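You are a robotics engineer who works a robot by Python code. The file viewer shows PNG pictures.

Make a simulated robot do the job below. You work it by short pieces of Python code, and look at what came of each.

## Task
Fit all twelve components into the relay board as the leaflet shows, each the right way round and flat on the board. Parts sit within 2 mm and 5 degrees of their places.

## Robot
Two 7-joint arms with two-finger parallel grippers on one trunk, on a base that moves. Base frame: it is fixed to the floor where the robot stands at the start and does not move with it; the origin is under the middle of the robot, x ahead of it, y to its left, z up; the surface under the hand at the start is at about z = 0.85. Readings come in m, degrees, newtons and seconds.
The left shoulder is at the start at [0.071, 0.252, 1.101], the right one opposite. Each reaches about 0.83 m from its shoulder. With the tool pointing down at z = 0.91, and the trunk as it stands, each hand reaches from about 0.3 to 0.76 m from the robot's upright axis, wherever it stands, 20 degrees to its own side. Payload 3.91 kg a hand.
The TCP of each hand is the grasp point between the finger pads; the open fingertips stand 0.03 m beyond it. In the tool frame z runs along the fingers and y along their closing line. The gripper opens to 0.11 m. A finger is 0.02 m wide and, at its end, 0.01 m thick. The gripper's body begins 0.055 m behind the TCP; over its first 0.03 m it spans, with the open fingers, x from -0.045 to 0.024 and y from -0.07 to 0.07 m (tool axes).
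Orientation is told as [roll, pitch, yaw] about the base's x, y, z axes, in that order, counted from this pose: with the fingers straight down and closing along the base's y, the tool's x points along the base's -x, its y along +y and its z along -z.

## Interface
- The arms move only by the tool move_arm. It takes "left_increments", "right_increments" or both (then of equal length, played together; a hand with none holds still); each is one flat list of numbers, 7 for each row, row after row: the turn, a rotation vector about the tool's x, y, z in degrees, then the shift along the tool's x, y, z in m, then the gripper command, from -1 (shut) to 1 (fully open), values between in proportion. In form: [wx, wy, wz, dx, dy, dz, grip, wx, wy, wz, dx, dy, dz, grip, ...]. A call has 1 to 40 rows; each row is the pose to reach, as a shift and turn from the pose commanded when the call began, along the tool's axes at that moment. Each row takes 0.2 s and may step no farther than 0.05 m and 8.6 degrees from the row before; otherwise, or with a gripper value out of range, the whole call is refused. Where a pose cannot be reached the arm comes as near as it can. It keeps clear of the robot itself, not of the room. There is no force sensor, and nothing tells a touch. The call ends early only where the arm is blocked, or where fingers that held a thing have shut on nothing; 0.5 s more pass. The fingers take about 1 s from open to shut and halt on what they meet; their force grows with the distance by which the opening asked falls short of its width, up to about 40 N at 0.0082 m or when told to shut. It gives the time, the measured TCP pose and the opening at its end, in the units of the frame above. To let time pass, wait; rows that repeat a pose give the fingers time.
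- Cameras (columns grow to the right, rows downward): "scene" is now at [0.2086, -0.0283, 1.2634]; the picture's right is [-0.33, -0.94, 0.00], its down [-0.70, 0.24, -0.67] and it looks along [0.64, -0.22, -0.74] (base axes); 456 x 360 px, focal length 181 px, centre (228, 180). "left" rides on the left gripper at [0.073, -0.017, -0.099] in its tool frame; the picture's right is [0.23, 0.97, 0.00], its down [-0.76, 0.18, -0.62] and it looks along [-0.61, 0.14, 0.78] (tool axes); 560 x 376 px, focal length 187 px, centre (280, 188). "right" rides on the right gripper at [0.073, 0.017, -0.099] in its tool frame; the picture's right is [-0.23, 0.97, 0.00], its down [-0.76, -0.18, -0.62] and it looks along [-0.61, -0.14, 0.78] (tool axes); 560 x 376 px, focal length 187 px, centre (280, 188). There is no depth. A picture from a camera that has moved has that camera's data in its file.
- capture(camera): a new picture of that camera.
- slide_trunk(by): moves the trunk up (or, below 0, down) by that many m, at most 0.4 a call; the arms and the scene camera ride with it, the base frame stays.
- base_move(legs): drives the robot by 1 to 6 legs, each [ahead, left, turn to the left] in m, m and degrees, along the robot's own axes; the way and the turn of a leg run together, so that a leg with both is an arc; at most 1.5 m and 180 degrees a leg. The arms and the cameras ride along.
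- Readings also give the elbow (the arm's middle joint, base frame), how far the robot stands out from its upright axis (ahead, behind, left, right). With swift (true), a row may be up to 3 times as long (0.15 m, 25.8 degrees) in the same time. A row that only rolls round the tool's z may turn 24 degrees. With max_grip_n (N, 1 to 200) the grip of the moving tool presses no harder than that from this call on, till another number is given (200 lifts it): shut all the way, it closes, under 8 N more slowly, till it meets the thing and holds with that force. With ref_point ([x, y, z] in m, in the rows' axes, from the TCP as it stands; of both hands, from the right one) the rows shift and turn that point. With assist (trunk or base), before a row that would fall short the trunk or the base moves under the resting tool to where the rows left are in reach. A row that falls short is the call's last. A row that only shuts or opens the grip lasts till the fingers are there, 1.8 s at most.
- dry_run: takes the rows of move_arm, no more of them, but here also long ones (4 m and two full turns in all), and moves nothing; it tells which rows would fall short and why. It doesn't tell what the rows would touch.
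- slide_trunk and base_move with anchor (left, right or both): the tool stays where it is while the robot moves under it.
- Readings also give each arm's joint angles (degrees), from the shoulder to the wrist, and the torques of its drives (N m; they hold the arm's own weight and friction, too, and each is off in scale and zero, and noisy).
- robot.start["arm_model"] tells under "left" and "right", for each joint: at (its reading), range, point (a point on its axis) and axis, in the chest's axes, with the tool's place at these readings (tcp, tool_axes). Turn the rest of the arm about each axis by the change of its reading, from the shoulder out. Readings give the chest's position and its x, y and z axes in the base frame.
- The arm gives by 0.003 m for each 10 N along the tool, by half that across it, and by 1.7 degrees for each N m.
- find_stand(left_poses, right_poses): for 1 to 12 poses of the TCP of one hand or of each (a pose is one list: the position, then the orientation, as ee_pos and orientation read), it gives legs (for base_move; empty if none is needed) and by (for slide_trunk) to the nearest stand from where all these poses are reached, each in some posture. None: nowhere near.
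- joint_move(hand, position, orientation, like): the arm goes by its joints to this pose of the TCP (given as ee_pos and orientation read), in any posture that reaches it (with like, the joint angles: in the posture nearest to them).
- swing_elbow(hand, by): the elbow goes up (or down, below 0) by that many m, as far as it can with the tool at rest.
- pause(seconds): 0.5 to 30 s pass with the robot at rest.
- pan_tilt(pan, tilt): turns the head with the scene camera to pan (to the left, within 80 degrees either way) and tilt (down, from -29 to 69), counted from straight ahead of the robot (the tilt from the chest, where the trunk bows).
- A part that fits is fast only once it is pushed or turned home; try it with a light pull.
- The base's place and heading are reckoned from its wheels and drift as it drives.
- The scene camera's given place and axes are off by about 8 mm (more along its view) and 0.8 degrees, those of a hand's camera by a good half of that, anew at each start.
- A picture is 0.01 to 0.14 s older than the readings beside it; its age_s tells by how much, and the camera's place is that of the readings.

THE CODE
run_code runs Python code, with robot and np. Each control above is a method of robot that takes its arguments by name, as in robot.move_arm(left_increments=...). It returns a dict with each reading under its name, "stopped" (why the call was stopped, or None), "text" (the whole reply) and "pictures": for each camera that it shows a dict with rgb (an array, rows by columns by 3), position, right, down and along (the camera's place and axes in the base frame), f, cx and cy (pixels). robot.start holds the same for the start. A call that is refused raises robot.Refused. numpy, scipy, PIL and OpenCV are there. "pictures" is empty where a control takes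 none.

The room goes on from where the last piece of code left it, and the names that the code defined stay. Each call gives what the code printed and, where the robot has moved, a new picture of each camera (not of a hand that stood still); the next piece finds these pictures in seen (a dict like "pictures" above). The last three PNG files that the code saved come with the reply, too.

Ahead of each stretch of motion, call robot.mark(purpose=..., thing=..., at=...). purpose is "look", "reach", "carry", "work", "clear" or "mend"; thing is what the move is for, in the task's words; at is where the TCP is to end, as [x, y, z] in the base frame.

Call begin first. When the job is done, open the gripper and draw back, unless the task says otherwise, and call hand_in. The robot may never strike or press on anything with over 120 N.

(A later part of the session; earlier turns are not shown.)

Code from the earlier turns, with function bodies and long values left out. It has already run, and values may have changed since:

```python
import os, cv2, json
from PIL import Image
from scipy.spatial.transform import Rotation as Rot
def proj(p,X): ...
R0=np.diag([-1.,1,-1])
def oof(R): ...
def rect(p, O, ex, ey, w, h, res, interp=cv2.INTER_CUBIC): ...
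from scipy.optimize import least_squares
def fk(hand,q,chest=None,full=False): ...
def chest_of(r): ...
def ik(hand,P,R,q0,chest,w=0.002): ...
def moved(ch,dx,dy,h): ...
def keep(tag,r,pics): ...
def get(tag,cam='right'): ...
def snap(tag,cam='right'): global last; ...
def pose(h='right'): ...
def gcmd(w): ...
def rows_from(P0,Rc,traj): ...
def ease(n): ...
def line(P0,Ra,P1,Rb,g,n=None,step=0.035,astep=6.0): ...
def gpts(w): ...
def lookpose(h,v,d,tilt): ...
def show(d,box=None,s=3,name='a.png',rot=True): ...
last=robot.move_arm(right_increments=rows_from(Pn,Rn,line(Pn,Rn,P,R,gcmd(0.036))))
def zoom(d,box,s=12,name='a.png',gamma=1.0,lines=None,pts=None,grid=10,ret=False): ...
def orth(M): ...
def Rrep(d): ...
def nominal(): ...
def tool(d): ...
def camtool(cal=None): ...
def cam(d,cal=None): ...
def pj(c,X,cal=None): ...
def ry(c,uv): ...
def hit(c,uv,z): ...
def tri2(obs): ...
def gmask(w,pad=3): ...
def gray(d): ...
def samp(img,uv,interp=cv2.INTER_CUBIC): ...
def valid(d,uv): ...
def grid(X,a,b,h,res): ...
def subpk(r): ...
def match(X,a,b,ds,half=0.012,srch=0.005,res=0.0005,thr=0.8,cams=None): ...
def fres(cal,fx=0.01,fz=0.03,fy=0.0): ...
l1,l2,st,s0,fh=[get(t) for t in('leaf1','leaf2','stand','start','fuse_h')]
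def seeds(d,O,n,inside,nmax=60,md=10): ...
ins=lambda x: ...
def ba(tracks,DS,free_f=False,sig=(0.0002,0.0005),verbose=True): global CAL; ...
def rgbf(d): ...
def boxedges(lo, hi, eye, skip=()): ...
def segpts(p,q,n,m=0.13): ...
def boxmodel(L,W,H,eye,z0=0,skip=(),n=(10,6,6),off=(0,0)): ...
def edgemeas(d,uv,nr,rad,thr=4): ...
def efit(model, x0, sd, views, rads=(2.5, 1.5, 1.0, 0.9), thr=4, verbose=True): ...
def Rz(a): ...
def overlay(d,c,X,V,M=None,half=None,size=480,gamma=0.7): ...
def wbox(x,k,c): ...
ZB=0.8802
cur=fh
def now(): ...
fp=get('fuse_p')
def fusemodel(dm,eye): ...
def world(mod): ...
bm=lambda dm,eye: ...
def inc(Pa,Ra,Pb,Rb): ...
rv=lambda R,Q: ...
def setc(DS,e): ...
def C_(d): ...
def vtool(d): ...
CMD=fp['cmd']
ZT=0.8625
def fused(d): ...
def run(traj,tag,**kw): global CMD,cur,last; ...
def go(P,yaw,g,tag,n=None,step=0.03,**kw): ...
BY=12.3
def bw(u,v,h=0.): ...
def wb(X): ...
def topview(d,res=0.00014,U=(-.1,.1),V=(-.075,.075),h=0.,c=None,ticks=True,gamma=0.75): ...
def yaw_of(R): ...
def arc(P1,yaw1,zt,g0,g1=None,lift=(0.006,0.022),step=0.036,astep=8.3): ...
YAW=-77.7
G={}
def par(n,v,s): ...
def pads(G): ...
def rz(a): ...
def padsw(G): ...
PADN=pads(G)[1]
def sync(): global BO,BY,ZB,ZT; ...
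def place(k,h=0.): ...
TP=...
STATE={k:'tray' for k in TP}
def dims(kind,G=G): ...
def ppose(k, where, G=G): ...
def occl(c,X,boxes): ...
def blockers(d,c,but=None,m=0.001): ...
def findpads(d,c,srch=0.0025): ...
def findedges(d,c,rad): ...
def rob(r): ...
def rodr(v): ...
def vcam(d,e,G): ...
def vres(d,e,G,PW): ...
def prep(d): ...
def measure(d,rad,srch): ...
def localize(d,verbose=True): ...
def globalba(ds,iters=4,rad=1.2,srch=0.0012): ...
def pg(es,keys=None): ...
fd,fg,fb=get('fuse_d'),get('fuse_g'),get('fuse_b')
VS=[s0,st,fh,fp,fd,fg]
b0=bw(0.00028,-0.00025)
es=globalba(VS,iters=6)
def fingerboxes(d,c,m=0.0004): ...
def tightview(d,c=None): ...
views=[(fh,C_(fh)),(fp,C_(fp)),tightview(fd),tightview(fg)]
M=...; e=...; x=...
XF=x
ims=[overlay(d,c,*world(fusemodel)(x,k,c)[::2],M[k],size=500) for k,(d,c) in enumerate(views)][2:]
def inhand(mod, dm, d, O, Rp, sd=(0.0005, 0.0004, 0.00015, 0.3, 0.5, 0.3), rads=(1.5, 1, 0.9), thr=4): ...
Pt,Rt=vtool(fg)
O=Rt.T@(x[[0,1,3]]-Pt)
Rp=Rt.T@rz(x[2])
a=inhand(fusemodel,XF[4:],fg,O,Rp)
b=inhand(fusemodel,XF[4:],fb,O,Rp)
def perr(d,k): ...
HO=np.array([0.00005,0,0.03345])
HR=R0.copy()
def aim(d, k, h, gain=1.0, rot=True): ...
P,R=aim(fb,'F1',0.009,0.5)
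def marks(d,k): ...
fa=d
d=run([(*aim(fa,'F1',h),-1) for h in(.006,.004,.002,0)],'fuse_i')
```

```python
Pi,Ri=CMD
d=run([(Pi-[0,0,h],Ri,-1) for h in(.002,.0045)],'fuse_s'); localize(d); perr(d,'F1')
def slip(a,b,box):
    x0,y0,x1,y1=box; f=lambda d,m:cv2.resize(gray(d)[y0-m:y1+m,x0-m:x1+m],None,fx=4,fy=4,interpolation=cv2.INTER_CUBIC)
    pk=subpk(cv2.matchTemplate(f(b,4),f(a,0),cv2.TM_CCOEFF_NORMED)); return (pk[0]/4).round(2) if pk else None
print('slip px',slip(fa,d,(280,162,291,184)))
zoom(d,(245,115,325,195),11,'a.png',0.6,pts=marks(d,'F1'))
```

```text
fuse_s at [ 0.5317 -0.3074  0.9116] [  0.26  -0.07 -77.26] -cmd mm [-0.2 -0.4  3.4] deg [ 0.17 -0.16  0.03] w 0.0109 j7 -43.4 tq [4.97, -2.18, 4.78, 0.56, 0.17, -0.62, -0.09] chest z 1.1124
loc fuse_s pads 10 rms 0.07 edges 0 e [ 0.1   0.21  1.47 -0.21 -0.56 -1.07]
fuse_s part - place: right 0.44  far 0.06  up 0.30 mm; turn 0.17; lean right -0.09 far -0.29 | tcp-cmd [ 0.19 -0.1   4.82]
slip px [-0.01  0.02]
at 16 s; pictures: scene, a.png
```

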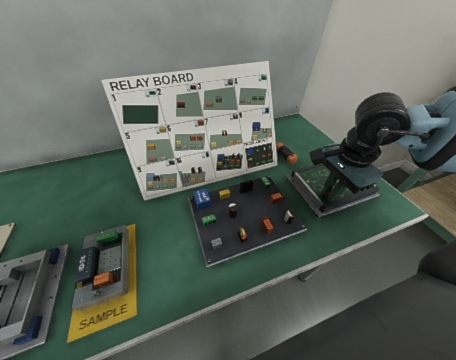

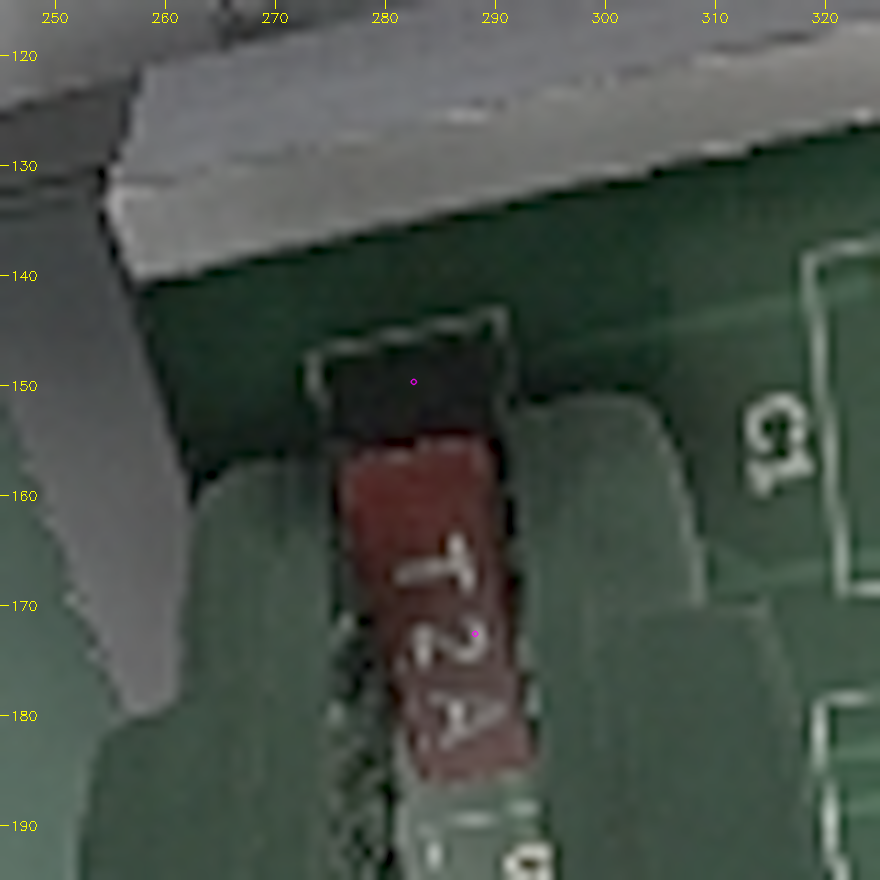

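```python
d=run([(Pi+[0,0,h],Ri,-1) for h in(0,.0018)],'fuse_t'); localize(d); perr(d,'F1')
print('slip px',slip(fa,d,(280,162,291,184)))
```

```text
fuse_t at [ 0.5306 -0.3081  0.9144] [  0.06  -0.28 -77.31] -cmd mm [-1.2 -1.1 -0.2] deg [-0.07 -0.01 -0.02] w 0.0109 j7 -43.2 tq [9.62, -1.74, 7.96, 0.69, 0.25, -0.02, -0.03] chest z 1.1121
loc fuse_t pads 10 rms 0.07 edges 0 e [ 1.13  1.05  0.28  0.01 -0.42 -0.67]
fuse_t part - place: right 0.38  far -0.03  up 1.88 mm; turn 0.14; lean right -0.29 far -0.09 | tcp-cmd [ 0.02 -0.08  0.11]
slip px [-0.01  0.01]
at 16 s; pictures: scene
```

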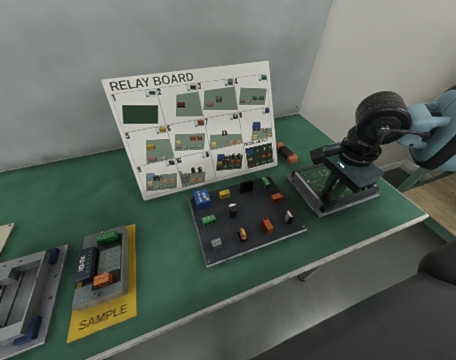

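```python
robot.mark(purpose='work',thing='fuse',at=Pi.tolist())
sh=-0.0002*rz(BY-90)[:,0]
d=run([(Pi+[0,0,.007],Ri,-1),(Pi+sh+[0,0,.013],Ri,-1)],'fuse_u'); localize(d); perr(d,'F1')
fu=d
d=run([(*aim(fu,'F1',h,rot=False),-1) for h in(.007,.003)],'fuse_i3'); localize(d); perr(d,'F1')
d=run([(*aim(fu,'F1',h,rot=False),-1) for h in(.001,)],'fuse_i1'); localize(d); perr(d,'F1')
```

```text
fuse_u at [ 0.5313 -0.3071  0.9259] [  0.13  -0.26 -77.29] -cmd mm [-0.5 -0.3  0.2] deg [-0.04 -0.07  0.  ] w 0.0109 j7 -43.2 tq [9.62, -2.81, 8.05, 0.14, 0.25, -0.06, -0.02] chest z 1.1121
loc fuse_u pads 12 rms 0.09 edges 0 e [ 0.44  0.03  0.17 -0.14 -0.42 -0.74]
fuse_u part - place: right 0.38  far -0.00  up 13.36 mm; turn 0.16; lean right -0.27 far -0.16 | tcp-cmd [ 0.22 -0.09  0.39]
fuse_i3 at [ 0.5316 -0.3062  0.9173] [  0.15  -0.22 -77.29] -cmd mm [-0.2  0.2  1.9] deg [ 0.   -0.08  0.  ] w 0.0109 j7 -43.1 tq [7.18, -2.8, 6.45, 0.64, 0.22, -0.29, 0.0] chest z 1.1122
loc fuse_i3 pads 10 rms 0.10 edges 0 e [ 0.53  0.4   0.41  0.08 -0.22 -0.67]
fuse_i3 part - place: right -0.79  far 0.60  up 4.91 mm; turn 0.16; lean right -0.22 far -0.17 | tcp-cmd [-0.54  0.5   2.3 ]
fuse_i1 at [ 0.5318 -0.3062  0.9174] [  0.26  -0.11 -77.3 ] -cmd mm [0.1 0.2 4. ] deg [ 0.14 -0.16 -0.01] w 0.0109 j7 -43.2 tq [5.96, -1.36, 5.39, 0.54, 0.02, 0.0, -0.1] chest z 1.1118
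loc fuse_i1 pads 10 rms 0.09 edges 0 e [ 0.2   0.41  0.21 -0.08 -0.08 -0.48]
fuse_i1 part - place: right -0.86  far 0.60  up 4.85 mm; turn 0.16; lean right -0.12 far -0.27 | tcp-cmd [-0.54  0.44  4.24]
at 18 s; pictures: scene
```

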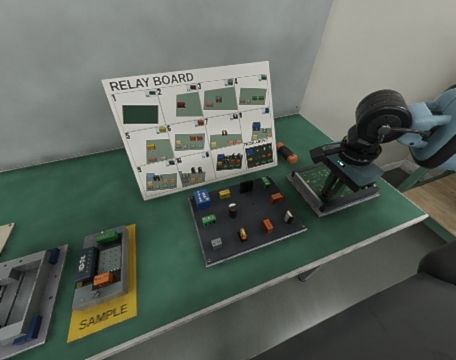

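```python
robot.mark(purpose='mend',thing='fuse',at=Pi.tolist())
P,R=CMD
d=run([(P+[0,0,.0052],R,-1),(Pi+[0,0,.0075],Ri,-1)],'fuse_a2'); localize(d); perr(d,'F1')
print('slip px',slip(fa,d,(280,162,291,184)))
for t in('fuse_b','fuse_a','fuse_i','fuse_s','fuse_t','fuse_u','fuse_i3','fuse_i1','fuse_a2'):
    a=get(t); print(t,(wb(a['cmd'][0]+a['cmd'][1]@HO)-wb(place('F1')))*1e3,a['q'])
```

```text
fuse_a2 at [ 0.531  -0.3077  0.92  ] [  0.11  -0.26 -77.3 ] -cmd mm [-0.8 -0.7 -0.3] deg [-0.04 -0.04 -0.01] w 0.0109 j7 -43.2 tq [9.63, -1.82, 8.06, 0.7, 0.27, -0.08, -0.07] chest z 1.1122
loc fuse_a2 pads 11 rms 0.08 edges 0 e [ 0.98  1.22  0.43 -0.27 -0.5  -0.23]
fuse_a2 part - place: right -0.11  far 0.31  up 7.64 mm; turn 0.18; lean right -0.28 far -0.13 | tcp-cmd [-0.46  0.24  0.16]
slip px [-0.01  0.  ]
fuse_b [-0.5685  0.7724 25.4461] [129.2, 78.1, -95.7, 125.1, -86.1, 91.8, -42.8]
fuse_a [0.2254 0.1799 9.0297] [127.2, 78.3, -96.6, 125.2, -88.1, 89.8, -43.1]
fuse_i [ 0.3146  0.0379 -0.0269] [126.1, 78.4, -97.0, 125.5, -89.6, 88.8, -43.2]
fuse_s [ 0.3146  0.0379 -4.5269] [125.9, 78.4, -96.9, 125.4, -89.7, 88.5, -43.4]
fuse_t [0.3146 0.0379 1.7731] [126.0, 78.4, -96.6, 125.5, -89.4, 89.1, -43.2]
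fuse_u [ 0.1146  0.0379 12.9731] [126.9, 78.3, -95.4, 125.5, -88.1, 90.6, -43.2]
fuse_i3 [-0.2606  0.0427  2.614 ] [125.7, 78.2, -95.9, 125.5, -89.2, 89.4, -43.1]
fuse_i1 [-0.2606  0.0427  0.614 ] [125.7, 78.3, -95.8, 125.4, -89.2, 89.2, -43.2]
fuse_a2 [0.3146 0.0379 7.4731] [125.9, 78.3, -95.4, 125.5, -88.8, 90.0, -43.2]
at 19 s; pictures: scene, right
```

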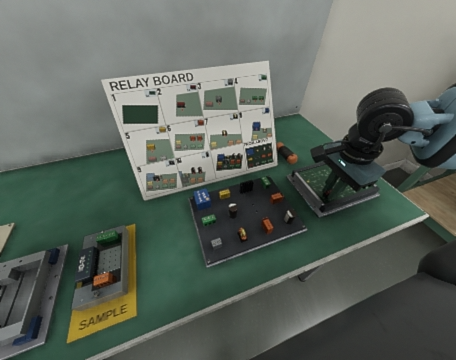

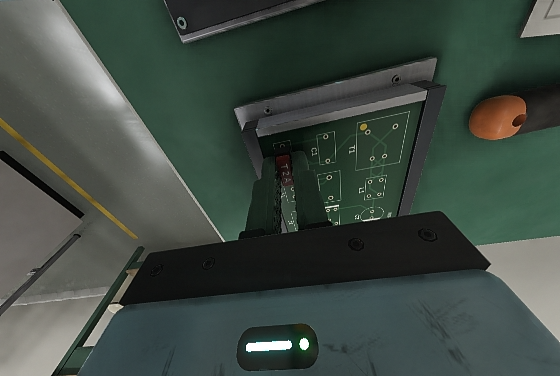

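```python
def bv(r,f,u): return rz(BY-90)@np.array([r,f,u])*1e-3
robot.mark(purpose='work',thing='fuse',at=Pi.tolist())
Pj=Pi+bv(.25,-.2,0)
d=run([(Pj+bv(0,0,h),Ri,-1) for h in(6.2,5,3.8,2.5)],'fuse_i4'); localize(d); perr(d,'F1')
```

```text
fuse_i4 at [ 0.5312 -0.3074  0.9148] [  0.07  -0.28 -77.33] -cmd mm [-0.5 -0.1 -0.4] deg [-0.06 -0.01 -0.03] w 0.0109 j7 -43.1 tq [9.16, -2.32, 7.67, 0.56, 0.12, -0.2, -0.04] chest z 1.1122
loc fuse_i4 pads 10 rms 0.06 edges 0 e [ 0.66  0.71  0.31 -0.06 -0.36 -0.74]
fuse_i4 part - place: right 0.06  far 0.17  up 2.35 mm; turn 0.12; lean right -0.28 far -0.09 | tcp-cmd [-0.55  0.32 -0.12]
at 20 s; pictures: scene, right
```

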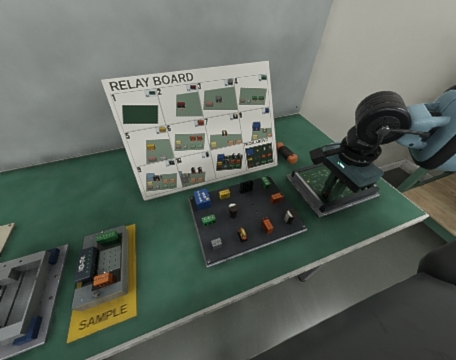

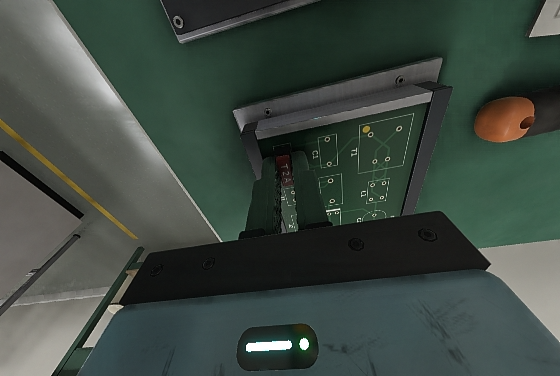

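```python
d=run([(Pj+bv(0,0,h),Ri,-1) for h in(0,-3,-5.5,-7.3)],'fuse_s2'); localize(d); perr(d,'F1'); print('slip px',slip(fa,d,(280,162,291,184)))
d=run([(Pj+bv(0,0,h),Ri,-1) for h in(-2,0,1.05)],'fuse_t2'); localize(d); perr(d,'F1'); print('slip px',slip(fa,d,(280,162,291,184)))
def rel(a,b):
    # how the held part moved against the board between two pictures, from the same holes
    ia={int(r[0]):r for r in a['pads']}; pr=[(ia[int(r[0])],r) for r in b['pads'] if int(r[0]) in ia]
    X=hit(a['c'],np.array([p[0][1:3] for p in pr]),ZB); uv=np.array([p[1][1:3] for p in pr]); Pt,Rt=vtool(a); O=Pt+Rt@HO
    def f(x):
        R=rodr(x[3:]); c=(O+x[:3]+R@(a['c'][0]-O),R@a['c'][1]); return np.r_[(pj(c,X)-uv).ravel()/0.06,x[3:]/0.004]
    s=least_squares(f,np.zeros(6),x_scale=1e-3); e=np.sqrt(np.diag(np.linalg.inv(s.jac.T@s.jac)))
    print(a['tag'],'->',b['tag'],'moved',(s.x[:3]@rz(BY-90)*1e3).round(2),'+-',(e[2]*1e3).round(2),'cmd dz',round((b['cmd'][0]-a['cmd'][0])[2]*1e3,2)); return s.x[2]*1e3
for t in('fuse_i','fuse_t','fuse_i4','fuse_s2','fuse_t2'): rel(get('fuse_s'),get(t))
```

```text
fuse_s2 at [ 0.5312 -0.3072  0.9132] [  0.4   -0.01 -77.3 ] -cmd mm [-0.5  0.1  7.7] deg [ 0.27 -0.27 -0.01] w 0.0109 j7 -43.4 tq [4.2, -1.54, 3.67, 0.18, -0.27, -0.29, -0.07] chest z 1.1126
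loc fuse_s2 pads 10 rms 0.08 edges 0 e [ 0.6   0.41 -0.14  0.03  0.1  -0.42]
fuse_s2 part - place: right -0.07  far 0.24  up 0.26 mm; turn 0.17; lean right -0.00 far -0.39 | tcp-cmd [-0.51  0.22  7.59]
slip px [-0.01  0.01]
fuse_t2 at [ 0.532  -0.307   0.9137] [  0.11  -0.24 -77.28] -cmd mm [ 0.3  0.3 -0.1] deg [-0.02 -0.04  0.01] w 0.0109 j7 -43.2 tq [9.54, -1.78, 8.18, 0.56, 0.26, -0.05, -0.06] chest z 1.1115
loc fuse_t2 pads 10 rms 0.06 edges 0 e [ 0.    0.13  0.43 -0.02 -0.12 -0.4 ]
fuse_t2 part - place: right 0.21  far 0.21  up 1.36 mm; turn 0.18; lean right -0.24 far -0.11 | tcp-cmd [-0.37  0.34  0.34]
slip px [-0.    0.01]
fuse_s -> fuse_i moved [ 0.01 -0.02  0.47] +- 0.18 cmd dz 4.5
fuse_s -> fuse_t moved [ 0.1  -0.03  1.12] +- 0.19 cmd dz 6.3
fuse_s -> fuse_i4 moved [-0.22  0.17  1.65] +- 0.19 cmd dz 7.0
fuse_s -> fuse_s2 moved [-0.43  0.21  0.07] +- 0.18 cmd dz -2.8
fuse_s -> fuse_t2 moved [-0.11  0.15  0.93] +- 0.19 cmd dz 5.55
at 22 s; pictures: scene
```

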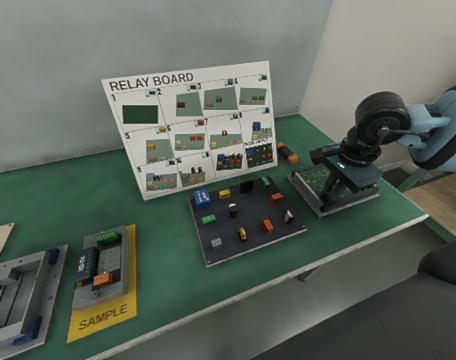

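```python
def grasp_pose(k,yaw,hz):
    O,_=ppose(k,'tray'); return O+[0,0,hz]
robot.mark(purpose='work',thing='fuse',at=Pj.tolist())
d=run([(Pj+bv(0,0,h),Ri,-1) for h in(-2.0,-0.3)],'fuse_s3'); localize(d); perr(d,'F1')
robot.mark(purpose='clear',thing='fuse',at=(Pj+[0,0,.022]).tolist())
g=gcmd(0.0165); P,R=CMD; STATE['fuse']='F1'
d=run([(P,R,g),(P+[0,0,.007],R,g),(P+[0,0,.024],R,g)],'fuse_r'); localize(d)
pl=place('F1'); v=tightview(d)
x,e,M=efit(world(fusemodel),np.r_[pl[:2],BY-90,ZB,XF[4:]],[.002,.002,2,.0005]+[1e-5]*6,[v],rads=(1.5,1,.9)); print((wb(x[[0,1,3]])-wb(pl))*1e3,x[2]-BY+90)
ims=[overlay(*v,*world(fusemodel)(x,0,v[1])[::2],M[0],size=500)]
def crop(d,X,h=20,size=500,gamma=0.7):
    uv=pj(C_(d),X) if d['cam']=='right' else proj(d,X); H_,W_=d['rgb'].shape[:2]
    x0=int(np.clip(uv[0]-h,0,W_-2*h));y0=int(np.clip(uv[1]-h,0,H_-2*h))
    return cv2.resize(zoom(d,(x0,y0,x0+2*h,y0+2*h),max(2,size//(2*h)),gamma=gamma,ret=True),(size,size))
gb=ppose('greenB','tray')[0]+[0,0,.009]
Image.fromarray(np.vstack([np.hstack(ims+[crop(fg,gb),crop(st,gb,14)]),np.hstack([crop(get('start','left'),gb,16),crop(get('stand','left'),gb,16),crop(get('stand','scene'),gb,12)])])).save('a.png')
```

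```text
fuse_s3 at [ 0.5317 -0.3074  0.9119] [  0.16  -0.17 -77.32] -cmd mm [-0.  -0.1 -0.5] deg [ 0.05 -0.07 -0.03] w 0.0109 j7 -43.2 tq [9.03, -1.96, 7.64, 0.68, 0.23, -0.03, -0.01] chest z 1.1115
loc fuse_s3 pads 10 rms 0.08 edges 0 e [ 0.37  0.5   1.21 -0.36 -0.53 -0.89]
fuse_s3 part - place: right 0.25  far 0.30  up 0.34 mm; turn 0.12; lean right -0.20 far -0.18 | tcp-cmd [-0.31  0.4   0.67]
fuse_r at [ 0.5303 -0.3076  0.9357] [  0.12  -0.21 -77.29] -cmd mm [-1.4 -0.3 -0.7] deg [ 0.02 -0.05  0.  ] w 0.017 j7 -43.2 tq [9.65, -2.76, 8.13, 0.08, 0.24, -0.05, -0.07] chest z 1.1115
loc fuse_r pads 11 rms 0.09 edges 0 e [ 1.04  0.69  0.6  -0.04 -0.54 -0.82]
  n [80] rms 0.27
[ 0.571  -0.1274  0.3706] -2.864052649840403
at 24 s; pictures: scene, right, a.png
```

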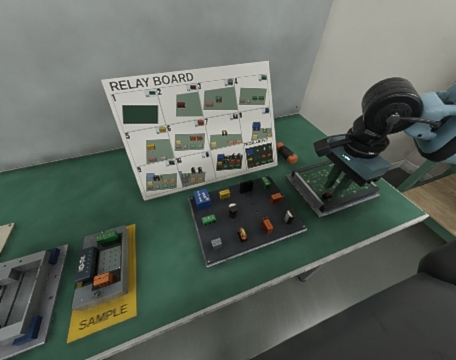

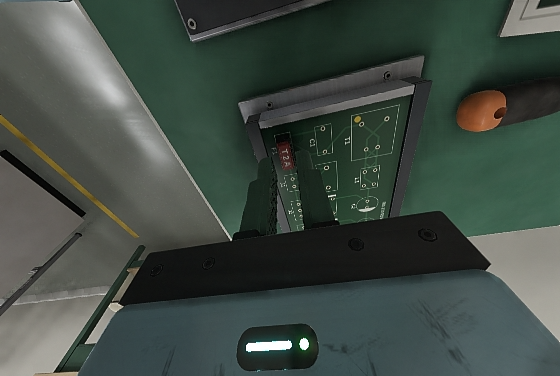

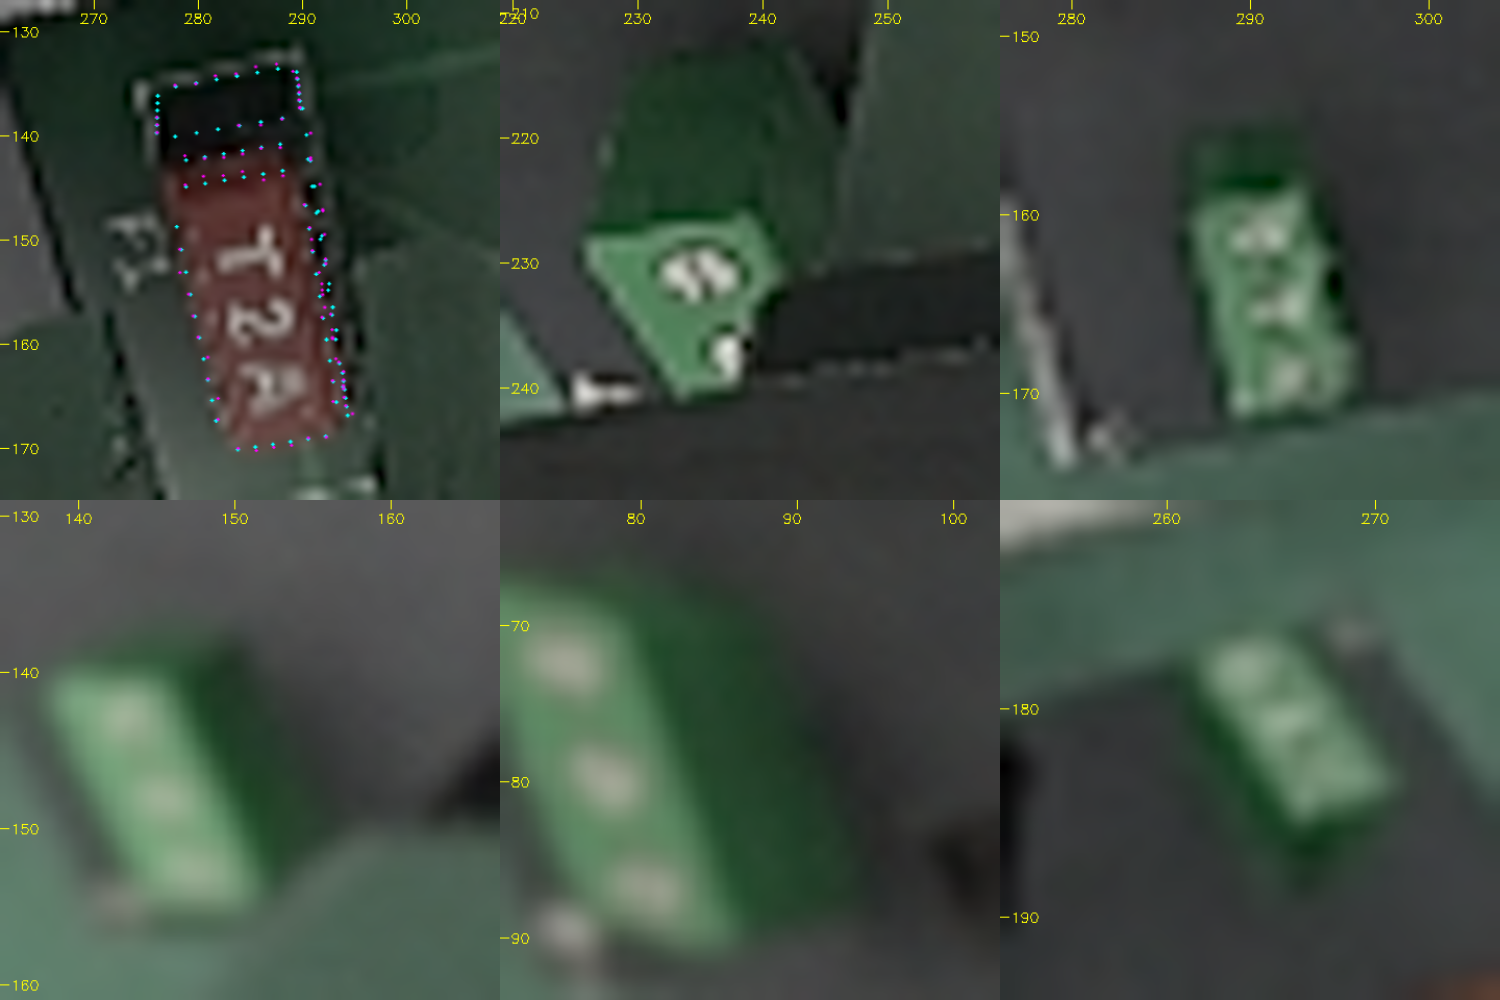

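```python
d=get('fuse_r')
def topcrop(d,k,h,half=0.022,res=0.00008,dm=None):
    u,v=wb(place(k))[:2]; im=topview(d,res,(u-half,u+half),(v-half*.6,v+half*.6),h,ticks=False,gamma=0.6)
    if dm is not None:
        H_,W_=im.shape[:2]; cv2.rectangle(im,(int(W_/2-dm[0]/2/res),int(H_/2-dm[1]/2/res)),(int(W_/2+dm[0]/2/res),int(H_/2+dm[1]/2/res)),(0,255,255),1)
    return im
Image.fromarray(np.vstack([np.hstack([topcrop(a,'F1',0.0146,dm=(.026,.010)),topcrop(a,'F1',0,dm=(.028,.012))]) for a in(d,get('fuse_s3'))])).save('a.png')
zoom(d,(255,120,315,180),15,'b.png',0.5)
```

```text
at 24 s; pictures: a.png, b.png
```

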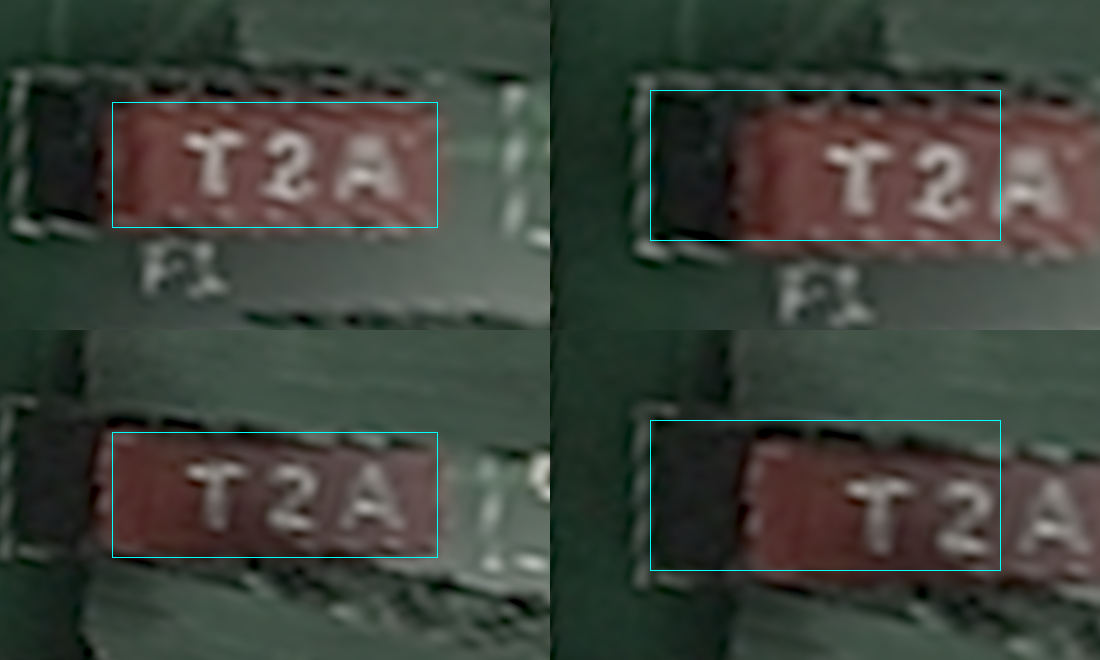

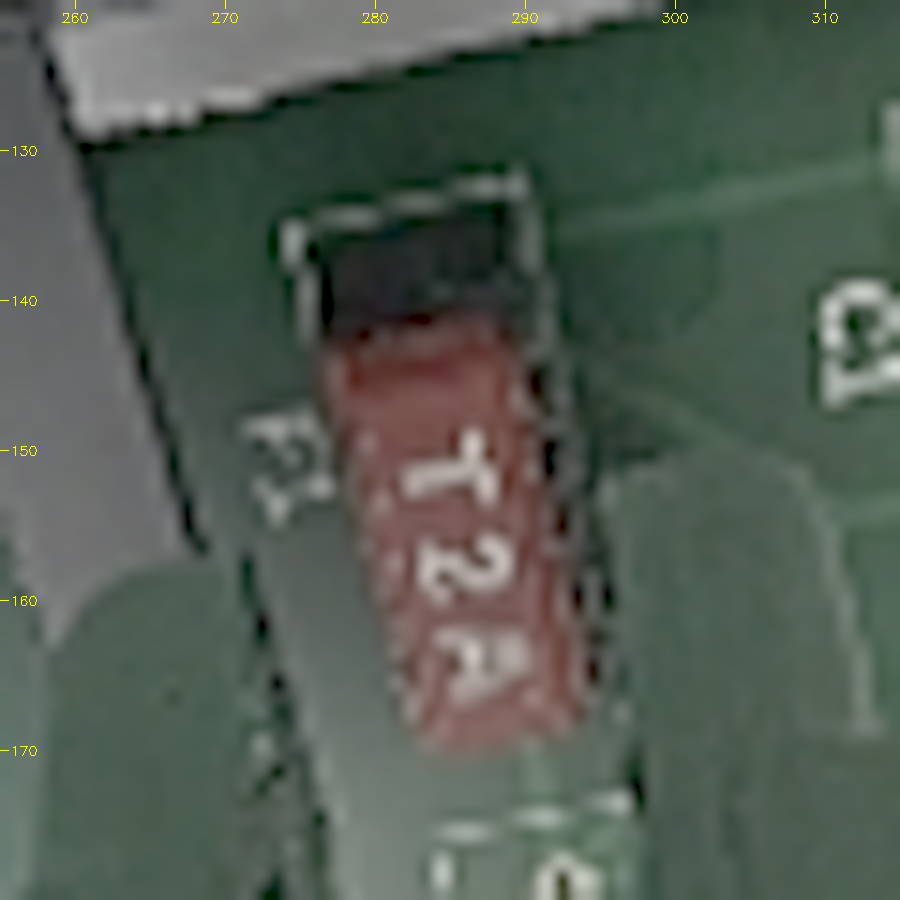

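```python
def reach(k,yaw,hz,w,thing,zt=0.957,stop_above=False):
    global YAW
    P=grasp_pose(k,yaw,hz); H=dims(TP[k][3])[2]; Ph=P.copy(); Ph[2]=ZT+H+0.03+0.012
    g=gcmd(w); tr=arc(Ph,yaw,max(zt,Ph[2]),gcmd(last['right_width']),g,lift=())
    if not stop_above: tr+=[(Ph+(P-Ph)*s,tr[-1][1],g) for s in(.4,.72,.92,1)]
    t=robot.dry_run(right_increments=rows_from(*CMD,tr))['text']
    if t!='every row is in reach': print(t); return
    robot.mark(purpose='reach',thing=thing,at=P.tolist())
    d=run(tr,k+'_d'); YAW=yaw; Pt,Rt=localize(d); O,Rp=ppose(k,'tray')
    print('part in tool',(Rt.T@(O-Pt)*1e3).round(2),'tool',oof(Rt).round(2)); return d
TY=12.35
d=reach('grey',TY-90,0.0345,0.028,'grey 2-way terminal')
zoom(d,(245,125,325,205),11,'a.png',0.6)
```

```text
grey_d at [ 0.4447 -0.0072  0.8971] [  0.15  -0.26 -77.79] -cmd mm [-1.4  0.2  0.3] deg [-0.23 -0.2  -0.14] w 0.0278 j7 7.2 tq [14.3, -0.98, 8.0, 0.6, 0.1, -0.16, -0.05] chest z 1.1105
loc grey_d pads 0 rms 0.00 edges 158 e [ 1.23  0.42 -0.09 -0.3   0.03  0.33]
part in tool [-0.47 -0.04 34.73] tool [  0.14  -0.28 -77.77]
at 28 s; pictures: scene, right, a.png
```

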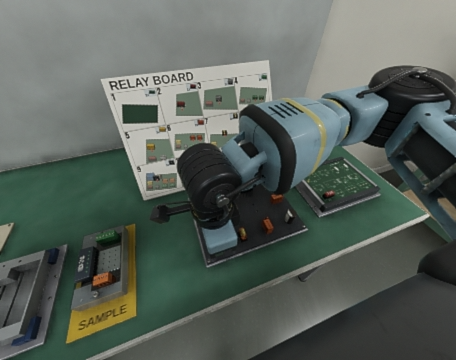

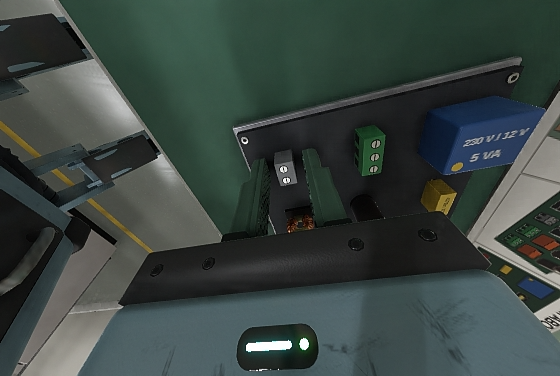

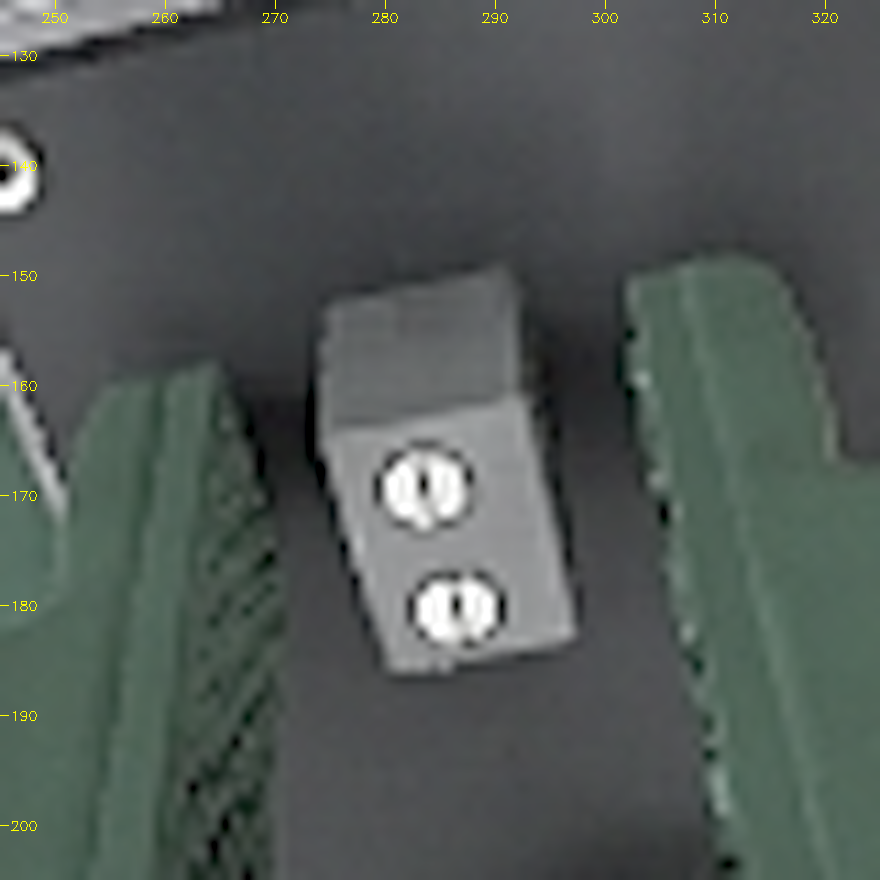

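```python
def snapR(R):
    a=np.round(np.degrees(np.arctan2(R[1,0],-R[0,0]))/90)*90; return R0@rz(a)
def grip(k,N=30,mod=None,dm=None):
    global HO,HR,GD
    d=run([(*CMD,-1)],k+'_g',max_grip_n=N); Pt,Rt=localize(d); O,Rp=ppose(k,'tray'); GD=d
    HO=Rt.T@(O-Pt); Rp=Rt.T@Rp; HR=snapR(Rp); print('map: in tool',(HO*1e3).round(2),'up axis',np.degrees(Rp[:2,2]).round(2))
    HR=rodr([0,-Rp[0,2],0])@HR
    o,R,im=inhand(mod or bm,dims(TP[k][3]) if dm is None else dm,d,HO,HR,sd=(.0005,.0005,.0001,.2,.3,.2)); return o,R,im
def carry(k,pl,yaw,thing,zt=0.957,hh=0.030,hend=0.010):
    global YAW
    Rw=rz(BY-90)@HR.T; assert abs((oof(Rw)[2]-yaw+180)%360-180)<3,oof(Rw)
    Ph=place(pl,hh)-Rw@HO; P=place(pl,hend)-Rw@HO
    tr=arc(Ph,yaw,max(zt,Ph[2]),-1)+[(Ph+(P-Ph)*s,Rw,-1) for s in(.5,.85,1)]
    t=robot.dry_run(right_increments=rows_from(*CMD,tr))['text']
    if t!='every row is in reach': print(t); return
    robot.mark(purpose='carry',thing=thing,at=(P-[0,0,hend]).tolist())
    STATE[k]='hand'; d=run(tr,k+'_b'); YAW=yaw; d['hz']=HO[2]; localize(d); perr(d,pl); return d
VS+=[get('fuse_a'),get('fuse_r'),get('grey_d')]
es=globalba(VS,iters=5); pg(es,[n for n in G if n[0] in'cbfztLWH'])
o,R,im=grip('grey')
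assert abs(last['right_width']-0.013)<0.002
d=carry('grey','J1',BY-270,'grey 2-way terminal')
o2,R2,im2=inhand(bm,dims('grey'),d,HO,HR,sd=(.0005,.0005,.0001,.2,.3,.2))
Image.fromarray(np.hstack([im,im2])).save('a.png')
```

```text
cost 503.3603242357485 1783
c0 4.26(0.22)  c1 -3.82(0.14)  c2 -0.32(0.34)  c3 0.90(0.59)  c4 -0.82(0.84)  c5 1.36(0.95)  fx 9.49(0.10)  fy 0.83(0.13)  bx 587.50(0.29)  by -361.00(0.22)  bz 879.66(0.39)  byaw 12.53(0.07)  zt 862.74(0.42)  tyaw 12.43(0.17)  Lgrey 20.22(0.09)  Wgrey 13.66(0.12)  Hgrey 18.02(0.09)  Lgreen 30.08(0.10)  Wgreen 13.59(0.07)  Hgreen 17.92(0.09)  Lrelay 27.94(0.09)  Wrelay 12.87(0.06)  Hrelay 24.41(0.15)  Ltrafo 40.76(0.18)  Wtrafo 34.11(0.11)  Htrafo 30.75(0.10)  Lyellow 26.11(0.31)  Wyellow 11.82(0.18)  Hyellow 18.94(0.13)
grey_g at [ 0.4446 -0.0072  0.8971] [  0.16  -0.26 -77.78] -cmd mm [-1.5  0.2  0.3] deg [-0.22 -0.21 -0.13] w 0.0128 j7 7.2 tq [14.26, -0.77, 7.96, 0.42, 0.15, -0.13, -0.03] chest z 1.1105
loc grey_g pads 0 rms 0.00 edges 135 e [ 0.63  0.22  0.02  0.   -0.24 -0.3 ]
map: in tool [-0.33  0.13 34.35] up axis [-0.26  0.17]
  n [34] rms 0.24
grey_g in hand mm [-0.03 -0.26 34.36] +- [0.11 0.09 0.1 ] up axis deg [-0.07  0.05] dturn [ 0.05 -0.2  -0.07]
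grey_b at [ 0.5396 -0.3468  0.9236] [  0.05  -0.1  102.56] -cmd mm [-0.7 -0.4 -0.4] deg [-0.17  0.02  0.04] w 0.0128 j7 128.9 tq [8.41, -3.49, 7.9, 0.59, 0.09, -0.14, -0.04] chest z 1.1118
loc grey_b pads 26 rms 0.06 edges 0 e [-0.64 -0.04  0.31  0.49 -0.25 -0.51]
grey_b part - place: right 0.22  far -1.46  up 9.90 mm; turn 0.01; lean right -0.14 far 0.03 | tcp-cmd [ 0.14 -1.44 -0.1 ]
  n [33] rms 0.23
grey_b in hand mm [-0.13 -0.32 34.36] +- [0.11 0.08 0.1 ] up axis deg [-0.63  0.07] dturn [ 0.07  0.36 -0.06]
at 35 s; pictures: scene, right, a.png
```

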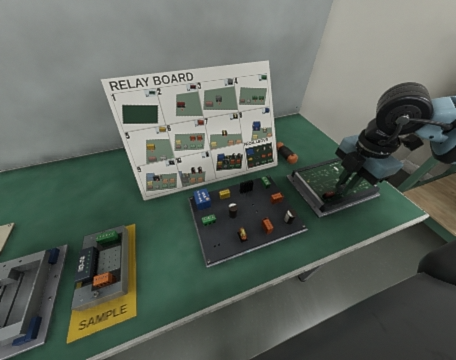

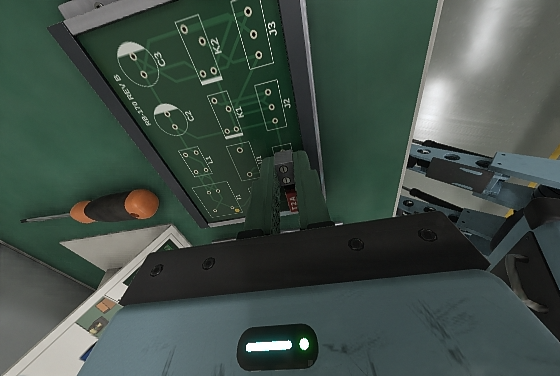

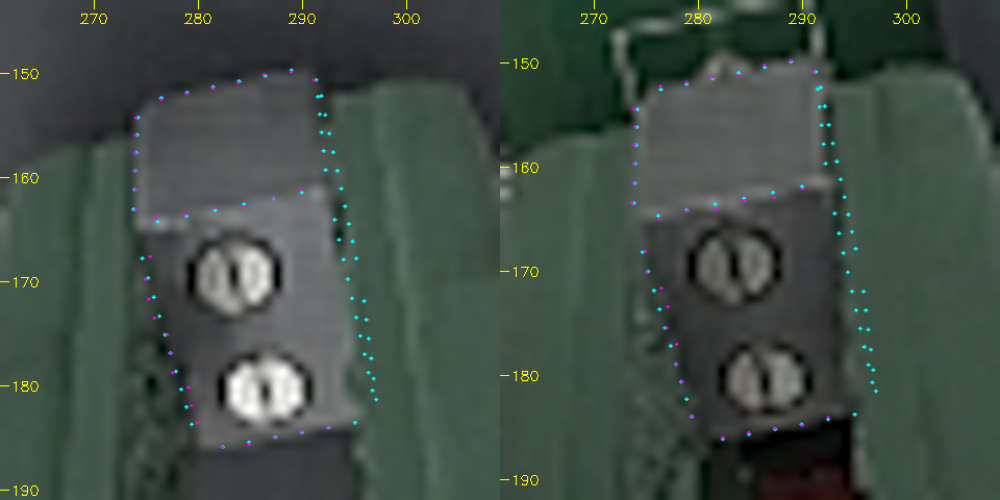

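```python
gb_=d; VS+=[get('grey_g'),gb_]
es=globalba(VS,iters=5); pg(es,[n for n in G if n[0] in'cbfz'])
def remap(k):
    Pt,Rt=vtool(GD); O,Rp=ppose(k,'tray'); return Rt.T@(O-Pt)
HO=remap('grey'); print(HO*1e3)
o2,R2,im2=inhand(bm,[.0202,.014,.018],gb_,HO,HR,sd=(.0005,.0005,.0001,.2,.3,.2))
HO=np.array([(HO[0]+o2[0])/2,(HO[1]+o2[1])/3,HO[2]]); print(HO*1e3); perr(gb_,'J1')
def align(k,pl,h=0.0063,tol=0.00033,tries=3):
    d=cur
    for i in range(tries):
        P,R=aim(d,pl,h,rot=False)
        d=run([((CMD[0]+P*2)/3,R,-1),(P,R,-1)] if i==0 else [(P,R,-1)],k+'_a'); d['hz']=HO[2]; localize(d); X,yw=perr(d,pl)
        if np.linalg.norm((X-place(pl))[:2])<tol: return True
        h-=0.0003
    return False
print(align('grey','J1'))
zoom(cur,(245,125,325,205),11,'a.png',0.6,pts=marks(cur,'J1'))
```

```text
cost 541.4351198628542 1977
c0 4.32(0.19)  c1 -3.83(0.14)  c2 -0.35(0.31)  c3 0.70(0.54)  c4 -0.39(0.77)  c5 0.69(0.85)  fx 9.50(0.10)  fy 0.85(0.12)  bx 587.69(0.25)  by -360.90(0.19)  bz 879.68(0.35)  byaw 12.58(0.06)  zt 862.73(0.37)
[-0.255   0.1476 34.3699]
  n [32] rms 0.23
grey_b in hand mm [-0.14 -0.16 34.37] +- [0.11 0.09 0.1 ] up axis deg [-0.63  0.07] dturn [ 0.07  0.37 -0.06]
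[-0.199  -0.004  34.3699]
grey_b part - place: right 0.34  far -1.30  up 9.84 mm; turn -0.04; lean right -0.14 far 0.04 | tcp-cmd [ 0.1  -1.23 -0.13]
grey_a at [ 0.5402 -0.3459  0.9205] [  0.05  -0.11 102.56] -cmd mm [-1.3 -0.1  0. ] deg [-0.16  0.02  0.03] w 0.0128 j7 128.9 tq [8.34, -4.23, 7.9, 0.59, 0.11, -0.12, -0.02] chest z 1.1118
loc grey_a pads 26 rms 0.05 edges 0 e [ 0.43 -0.29 -0.    0.06 -0.12 -0.07]
grey_a part - place: right 0.14  far 0.26  up 6.44 mm; turn -0.03; lean right -0.15 far 0.05 | tcp-cmd [ 0.23 -0.96  0.  ]
True
at 36 s; pictures: scene, right, a.png
```

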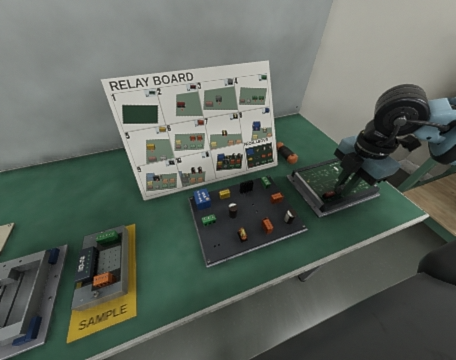

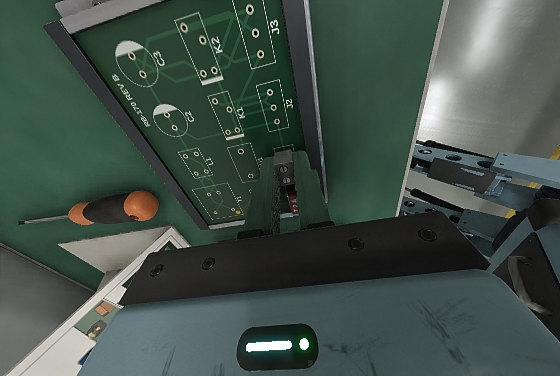

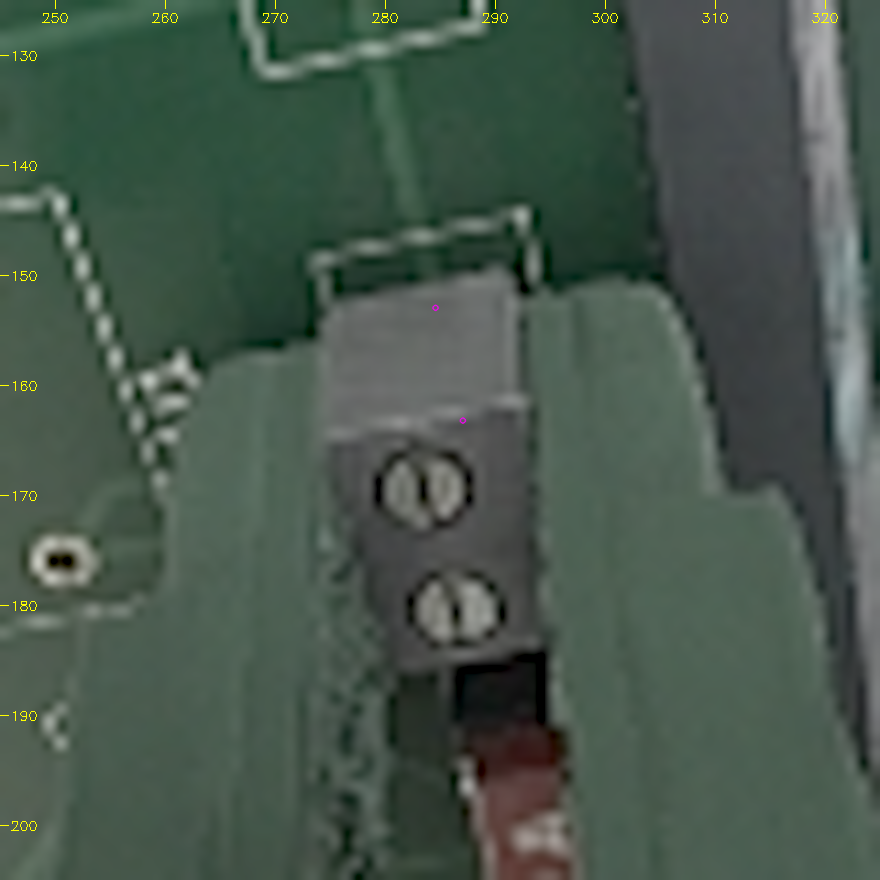

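```python
def insert(k,pl,thing,press=0.004):
    global PS
    a=cur; P0_,R=aim(a,pl,0,rot=False); P0_[:2]=CMD[0][:2]+0.8*(P0_-CMD[0])[:2]; PS=(P0_,R)
    robot.mark(purpose='work',thing=thing,at=P0_.tolist())
    d=run([(P0_+[0,0,h],R,-1) for h in(.005,.0037,.0022)],k+'_i'); d['hz']=HO[2]; localize(d); X,_=perr(d,pl)
    if X[2]-ZB>0.0033: print('NOT IN'); return False
    d=run([(P0_+[0,0,h],R,-1) for h in(0,-press/2,-press)],k+'_s'); d['hz']=HO[2]; localize(d); X,_=perr(d,pl)
    return X[2]-ZB<0.0007
ok=insert('grey','J1','grey 2-way terminal'); print(ok,slip(gb_,cur,(279,164,291,184)))
if ok:
    d=run([(PS[0]+[0,0,h],PS[1],-1) for h in(-.0005,.001)],'grey_t'); localize(d); perr(d,'J1'); rel(get('grey_s'),d)
```

```text
grey_i at [ 0.5403 -0.3455  0.9163] [  0.15  -0.09 102.59] -cmd mm [-1.   0.2  0.1] deg [-0.2   0.11  0.06] w 0.0128 j7 128.9 tq [8.38, -3.1, 8.04, 0.82, 0.11, -0.18, -0.04] chest z 1.1118
loc grey_i pads 26 rms 0.06 edges 0 e [ 0.14 -0.58  0.18 -0.27 -0.22 -0.32]
grey_i part - place: right 0.02  far 0.04  up 2.47 mm; turn -0.01; lean right -0.19 far 0.14 | tcp-cmd [ 0.2  -0.92  0.28]
grey_s at [ 0.5403 -0.3463  0.9141] [  0.06  -0.05 102.61] -cmd mm [-1.  -0.6  4. ] deg [-0.22  0.01  0.08] w 0.0128 j7 128.8 tq [5.08, -3.43, 5.47, 1.06, 0.27, -0.45, -0.01] chest z 1.1123
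loc grey_s pads 25 rms 0.05 edges 0 e [ 0.13  0.3   0.65  0.47 -0.26 -0.67]
grey_s part - place: right -0.05  far 0.14  up 0.69 mm; turn -0.01; lean right -0.19 far 0.04 | tcp-cmd [ 0.13 -0.87  4.69]
True [-0.01  0.  ]
grey_t at [ 0.5402 -0.3464  0.9143] [  0.15  -0.08 102.56] -cmd mm [-1.1 -0.6 -0.7] deg [-0.21  0.11  0.03] w 0.0128 j7 128.9 tq [8.27, -3.82, 8.3, 0.66, 0.19, -0.02, -0.01] chest z 1.1121
loc grey_t pads 25 rms 0.05 edges 0 e [ 0.33  0.34  0.54  0.38 -0.39  0.03]
grey_t part - place: right -0.06  far 0.16  up 0.79 mm; turn -0.02; lean right -0.16 far 0.12 | tcp-cmd [ 0.13 -0.81 -0.21]
grey_s -> grey_t moved [-0.01  0.01  0.05] +- 0.07 cmd dz 5.0
at 38 s; pictures: scene, right
```

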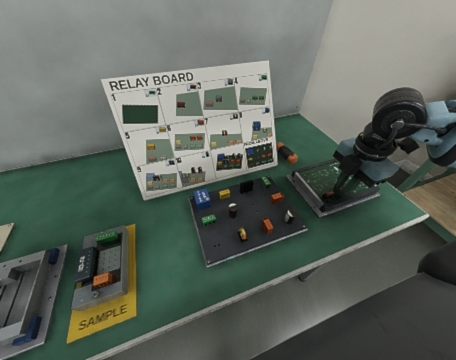

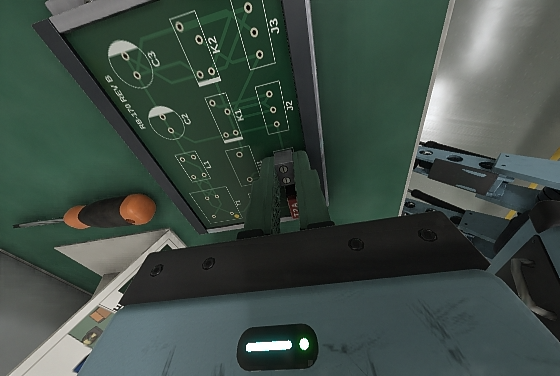

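```python
d=run([(PS[0]+[0,0,.0016],PS[1],-1)],'grey_t2'); localize(d); perr(d,'J1'); rel(get('grey_s'),d)
_HO=HO; _HR=HR; HR=R0
Pt,Rt=vtool(fg); HO=Rt.T@(np.array([.5335,-.1148,ZT])-Pt); print(HO*1e3)
for t in('fuse_s','fuse_s2','fuse_s3','fuse_i3','fuse_i1','fuse_t','fuse_t2'): localize(get(t),False); perr(get(t),'F1')
HO=_HO;HR=_HR
```

```text
grey_t2 at [ 0.5404 -0.3455  0.9156] [  0.04  -0.07 102.62] -cmd mm [-0.8  0.2 -0. ] deg [-0.2  -0.01  0.09] w 0.0128 j7 128.9 tq [8.83, -3.28, 8.14, 0.53, 0.24, 0.0, -0.04] chest z 1.1121
loc grey_t2 pads 25 rms 0.05 edges 0 e [-0.09 -0.57  0.07  0.63 -0.05 -0.57]
grey_t2 part - place: right -0.09  far 0.04  up 1.63 mm; turn 0.01; lean right -0.16 far 0.03 | tcp-cmd [ 0.11 -0.99  0.03]
grey_s -> grey_t2 moved [-0.03 -0.11  0.97] +- 0.07 cmd dz 5.6
[-0.0751  0.4031 32.8386]
fuse_s part - place: right 0.92  far 0.36  up 0.33 mm; turn 0.10; lean right -0.09 far -0.29 | tcp-cmd [ 0.55 -0.45  4.61]
fuse_s2 part - place: right 0.41  far 0.54  up 0.29 mm; turn 0.10; lean right -0.00 far -0.38 | tcp-cmd [-0.16 -0.12  7.37]
fuse_s3 part - place: right 0.73  far 0.60  up 0.37 mm; turn 0.05; lean right -0.20 far -0.18 | tcp-cmd [0.04 0.05 0.45]
fuse_i3 part - place: right -0.32  far 0.90  up 4.95 mm; turn 0.09; lean right -0.22 far -0.16 | tcp-cmd [-0.19  0.15  2.09]
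fuse_i1 part - place: right -0.39  far 0.90  up 4.88 mm; turn 0.09; lean right -0.12 far -0.26 | tcp-cmd [-0.2   0.1   4.02]
fuse_t part - place: right 0.85  far 0.27  up 1.91 mm; turn 0.07; lean right -0.29 far -0.08 | tcp-cmd [ 0.37 -0.42 -0.1 ]
fuse_t2 part - place: right 0.69  far 0.51  up 1.39 mm; turn 0.12; lean right -0.24 far -0.11 | tcp-cmd [-0.02 -0.    0.12]
at 38 s; pictures: scene
```

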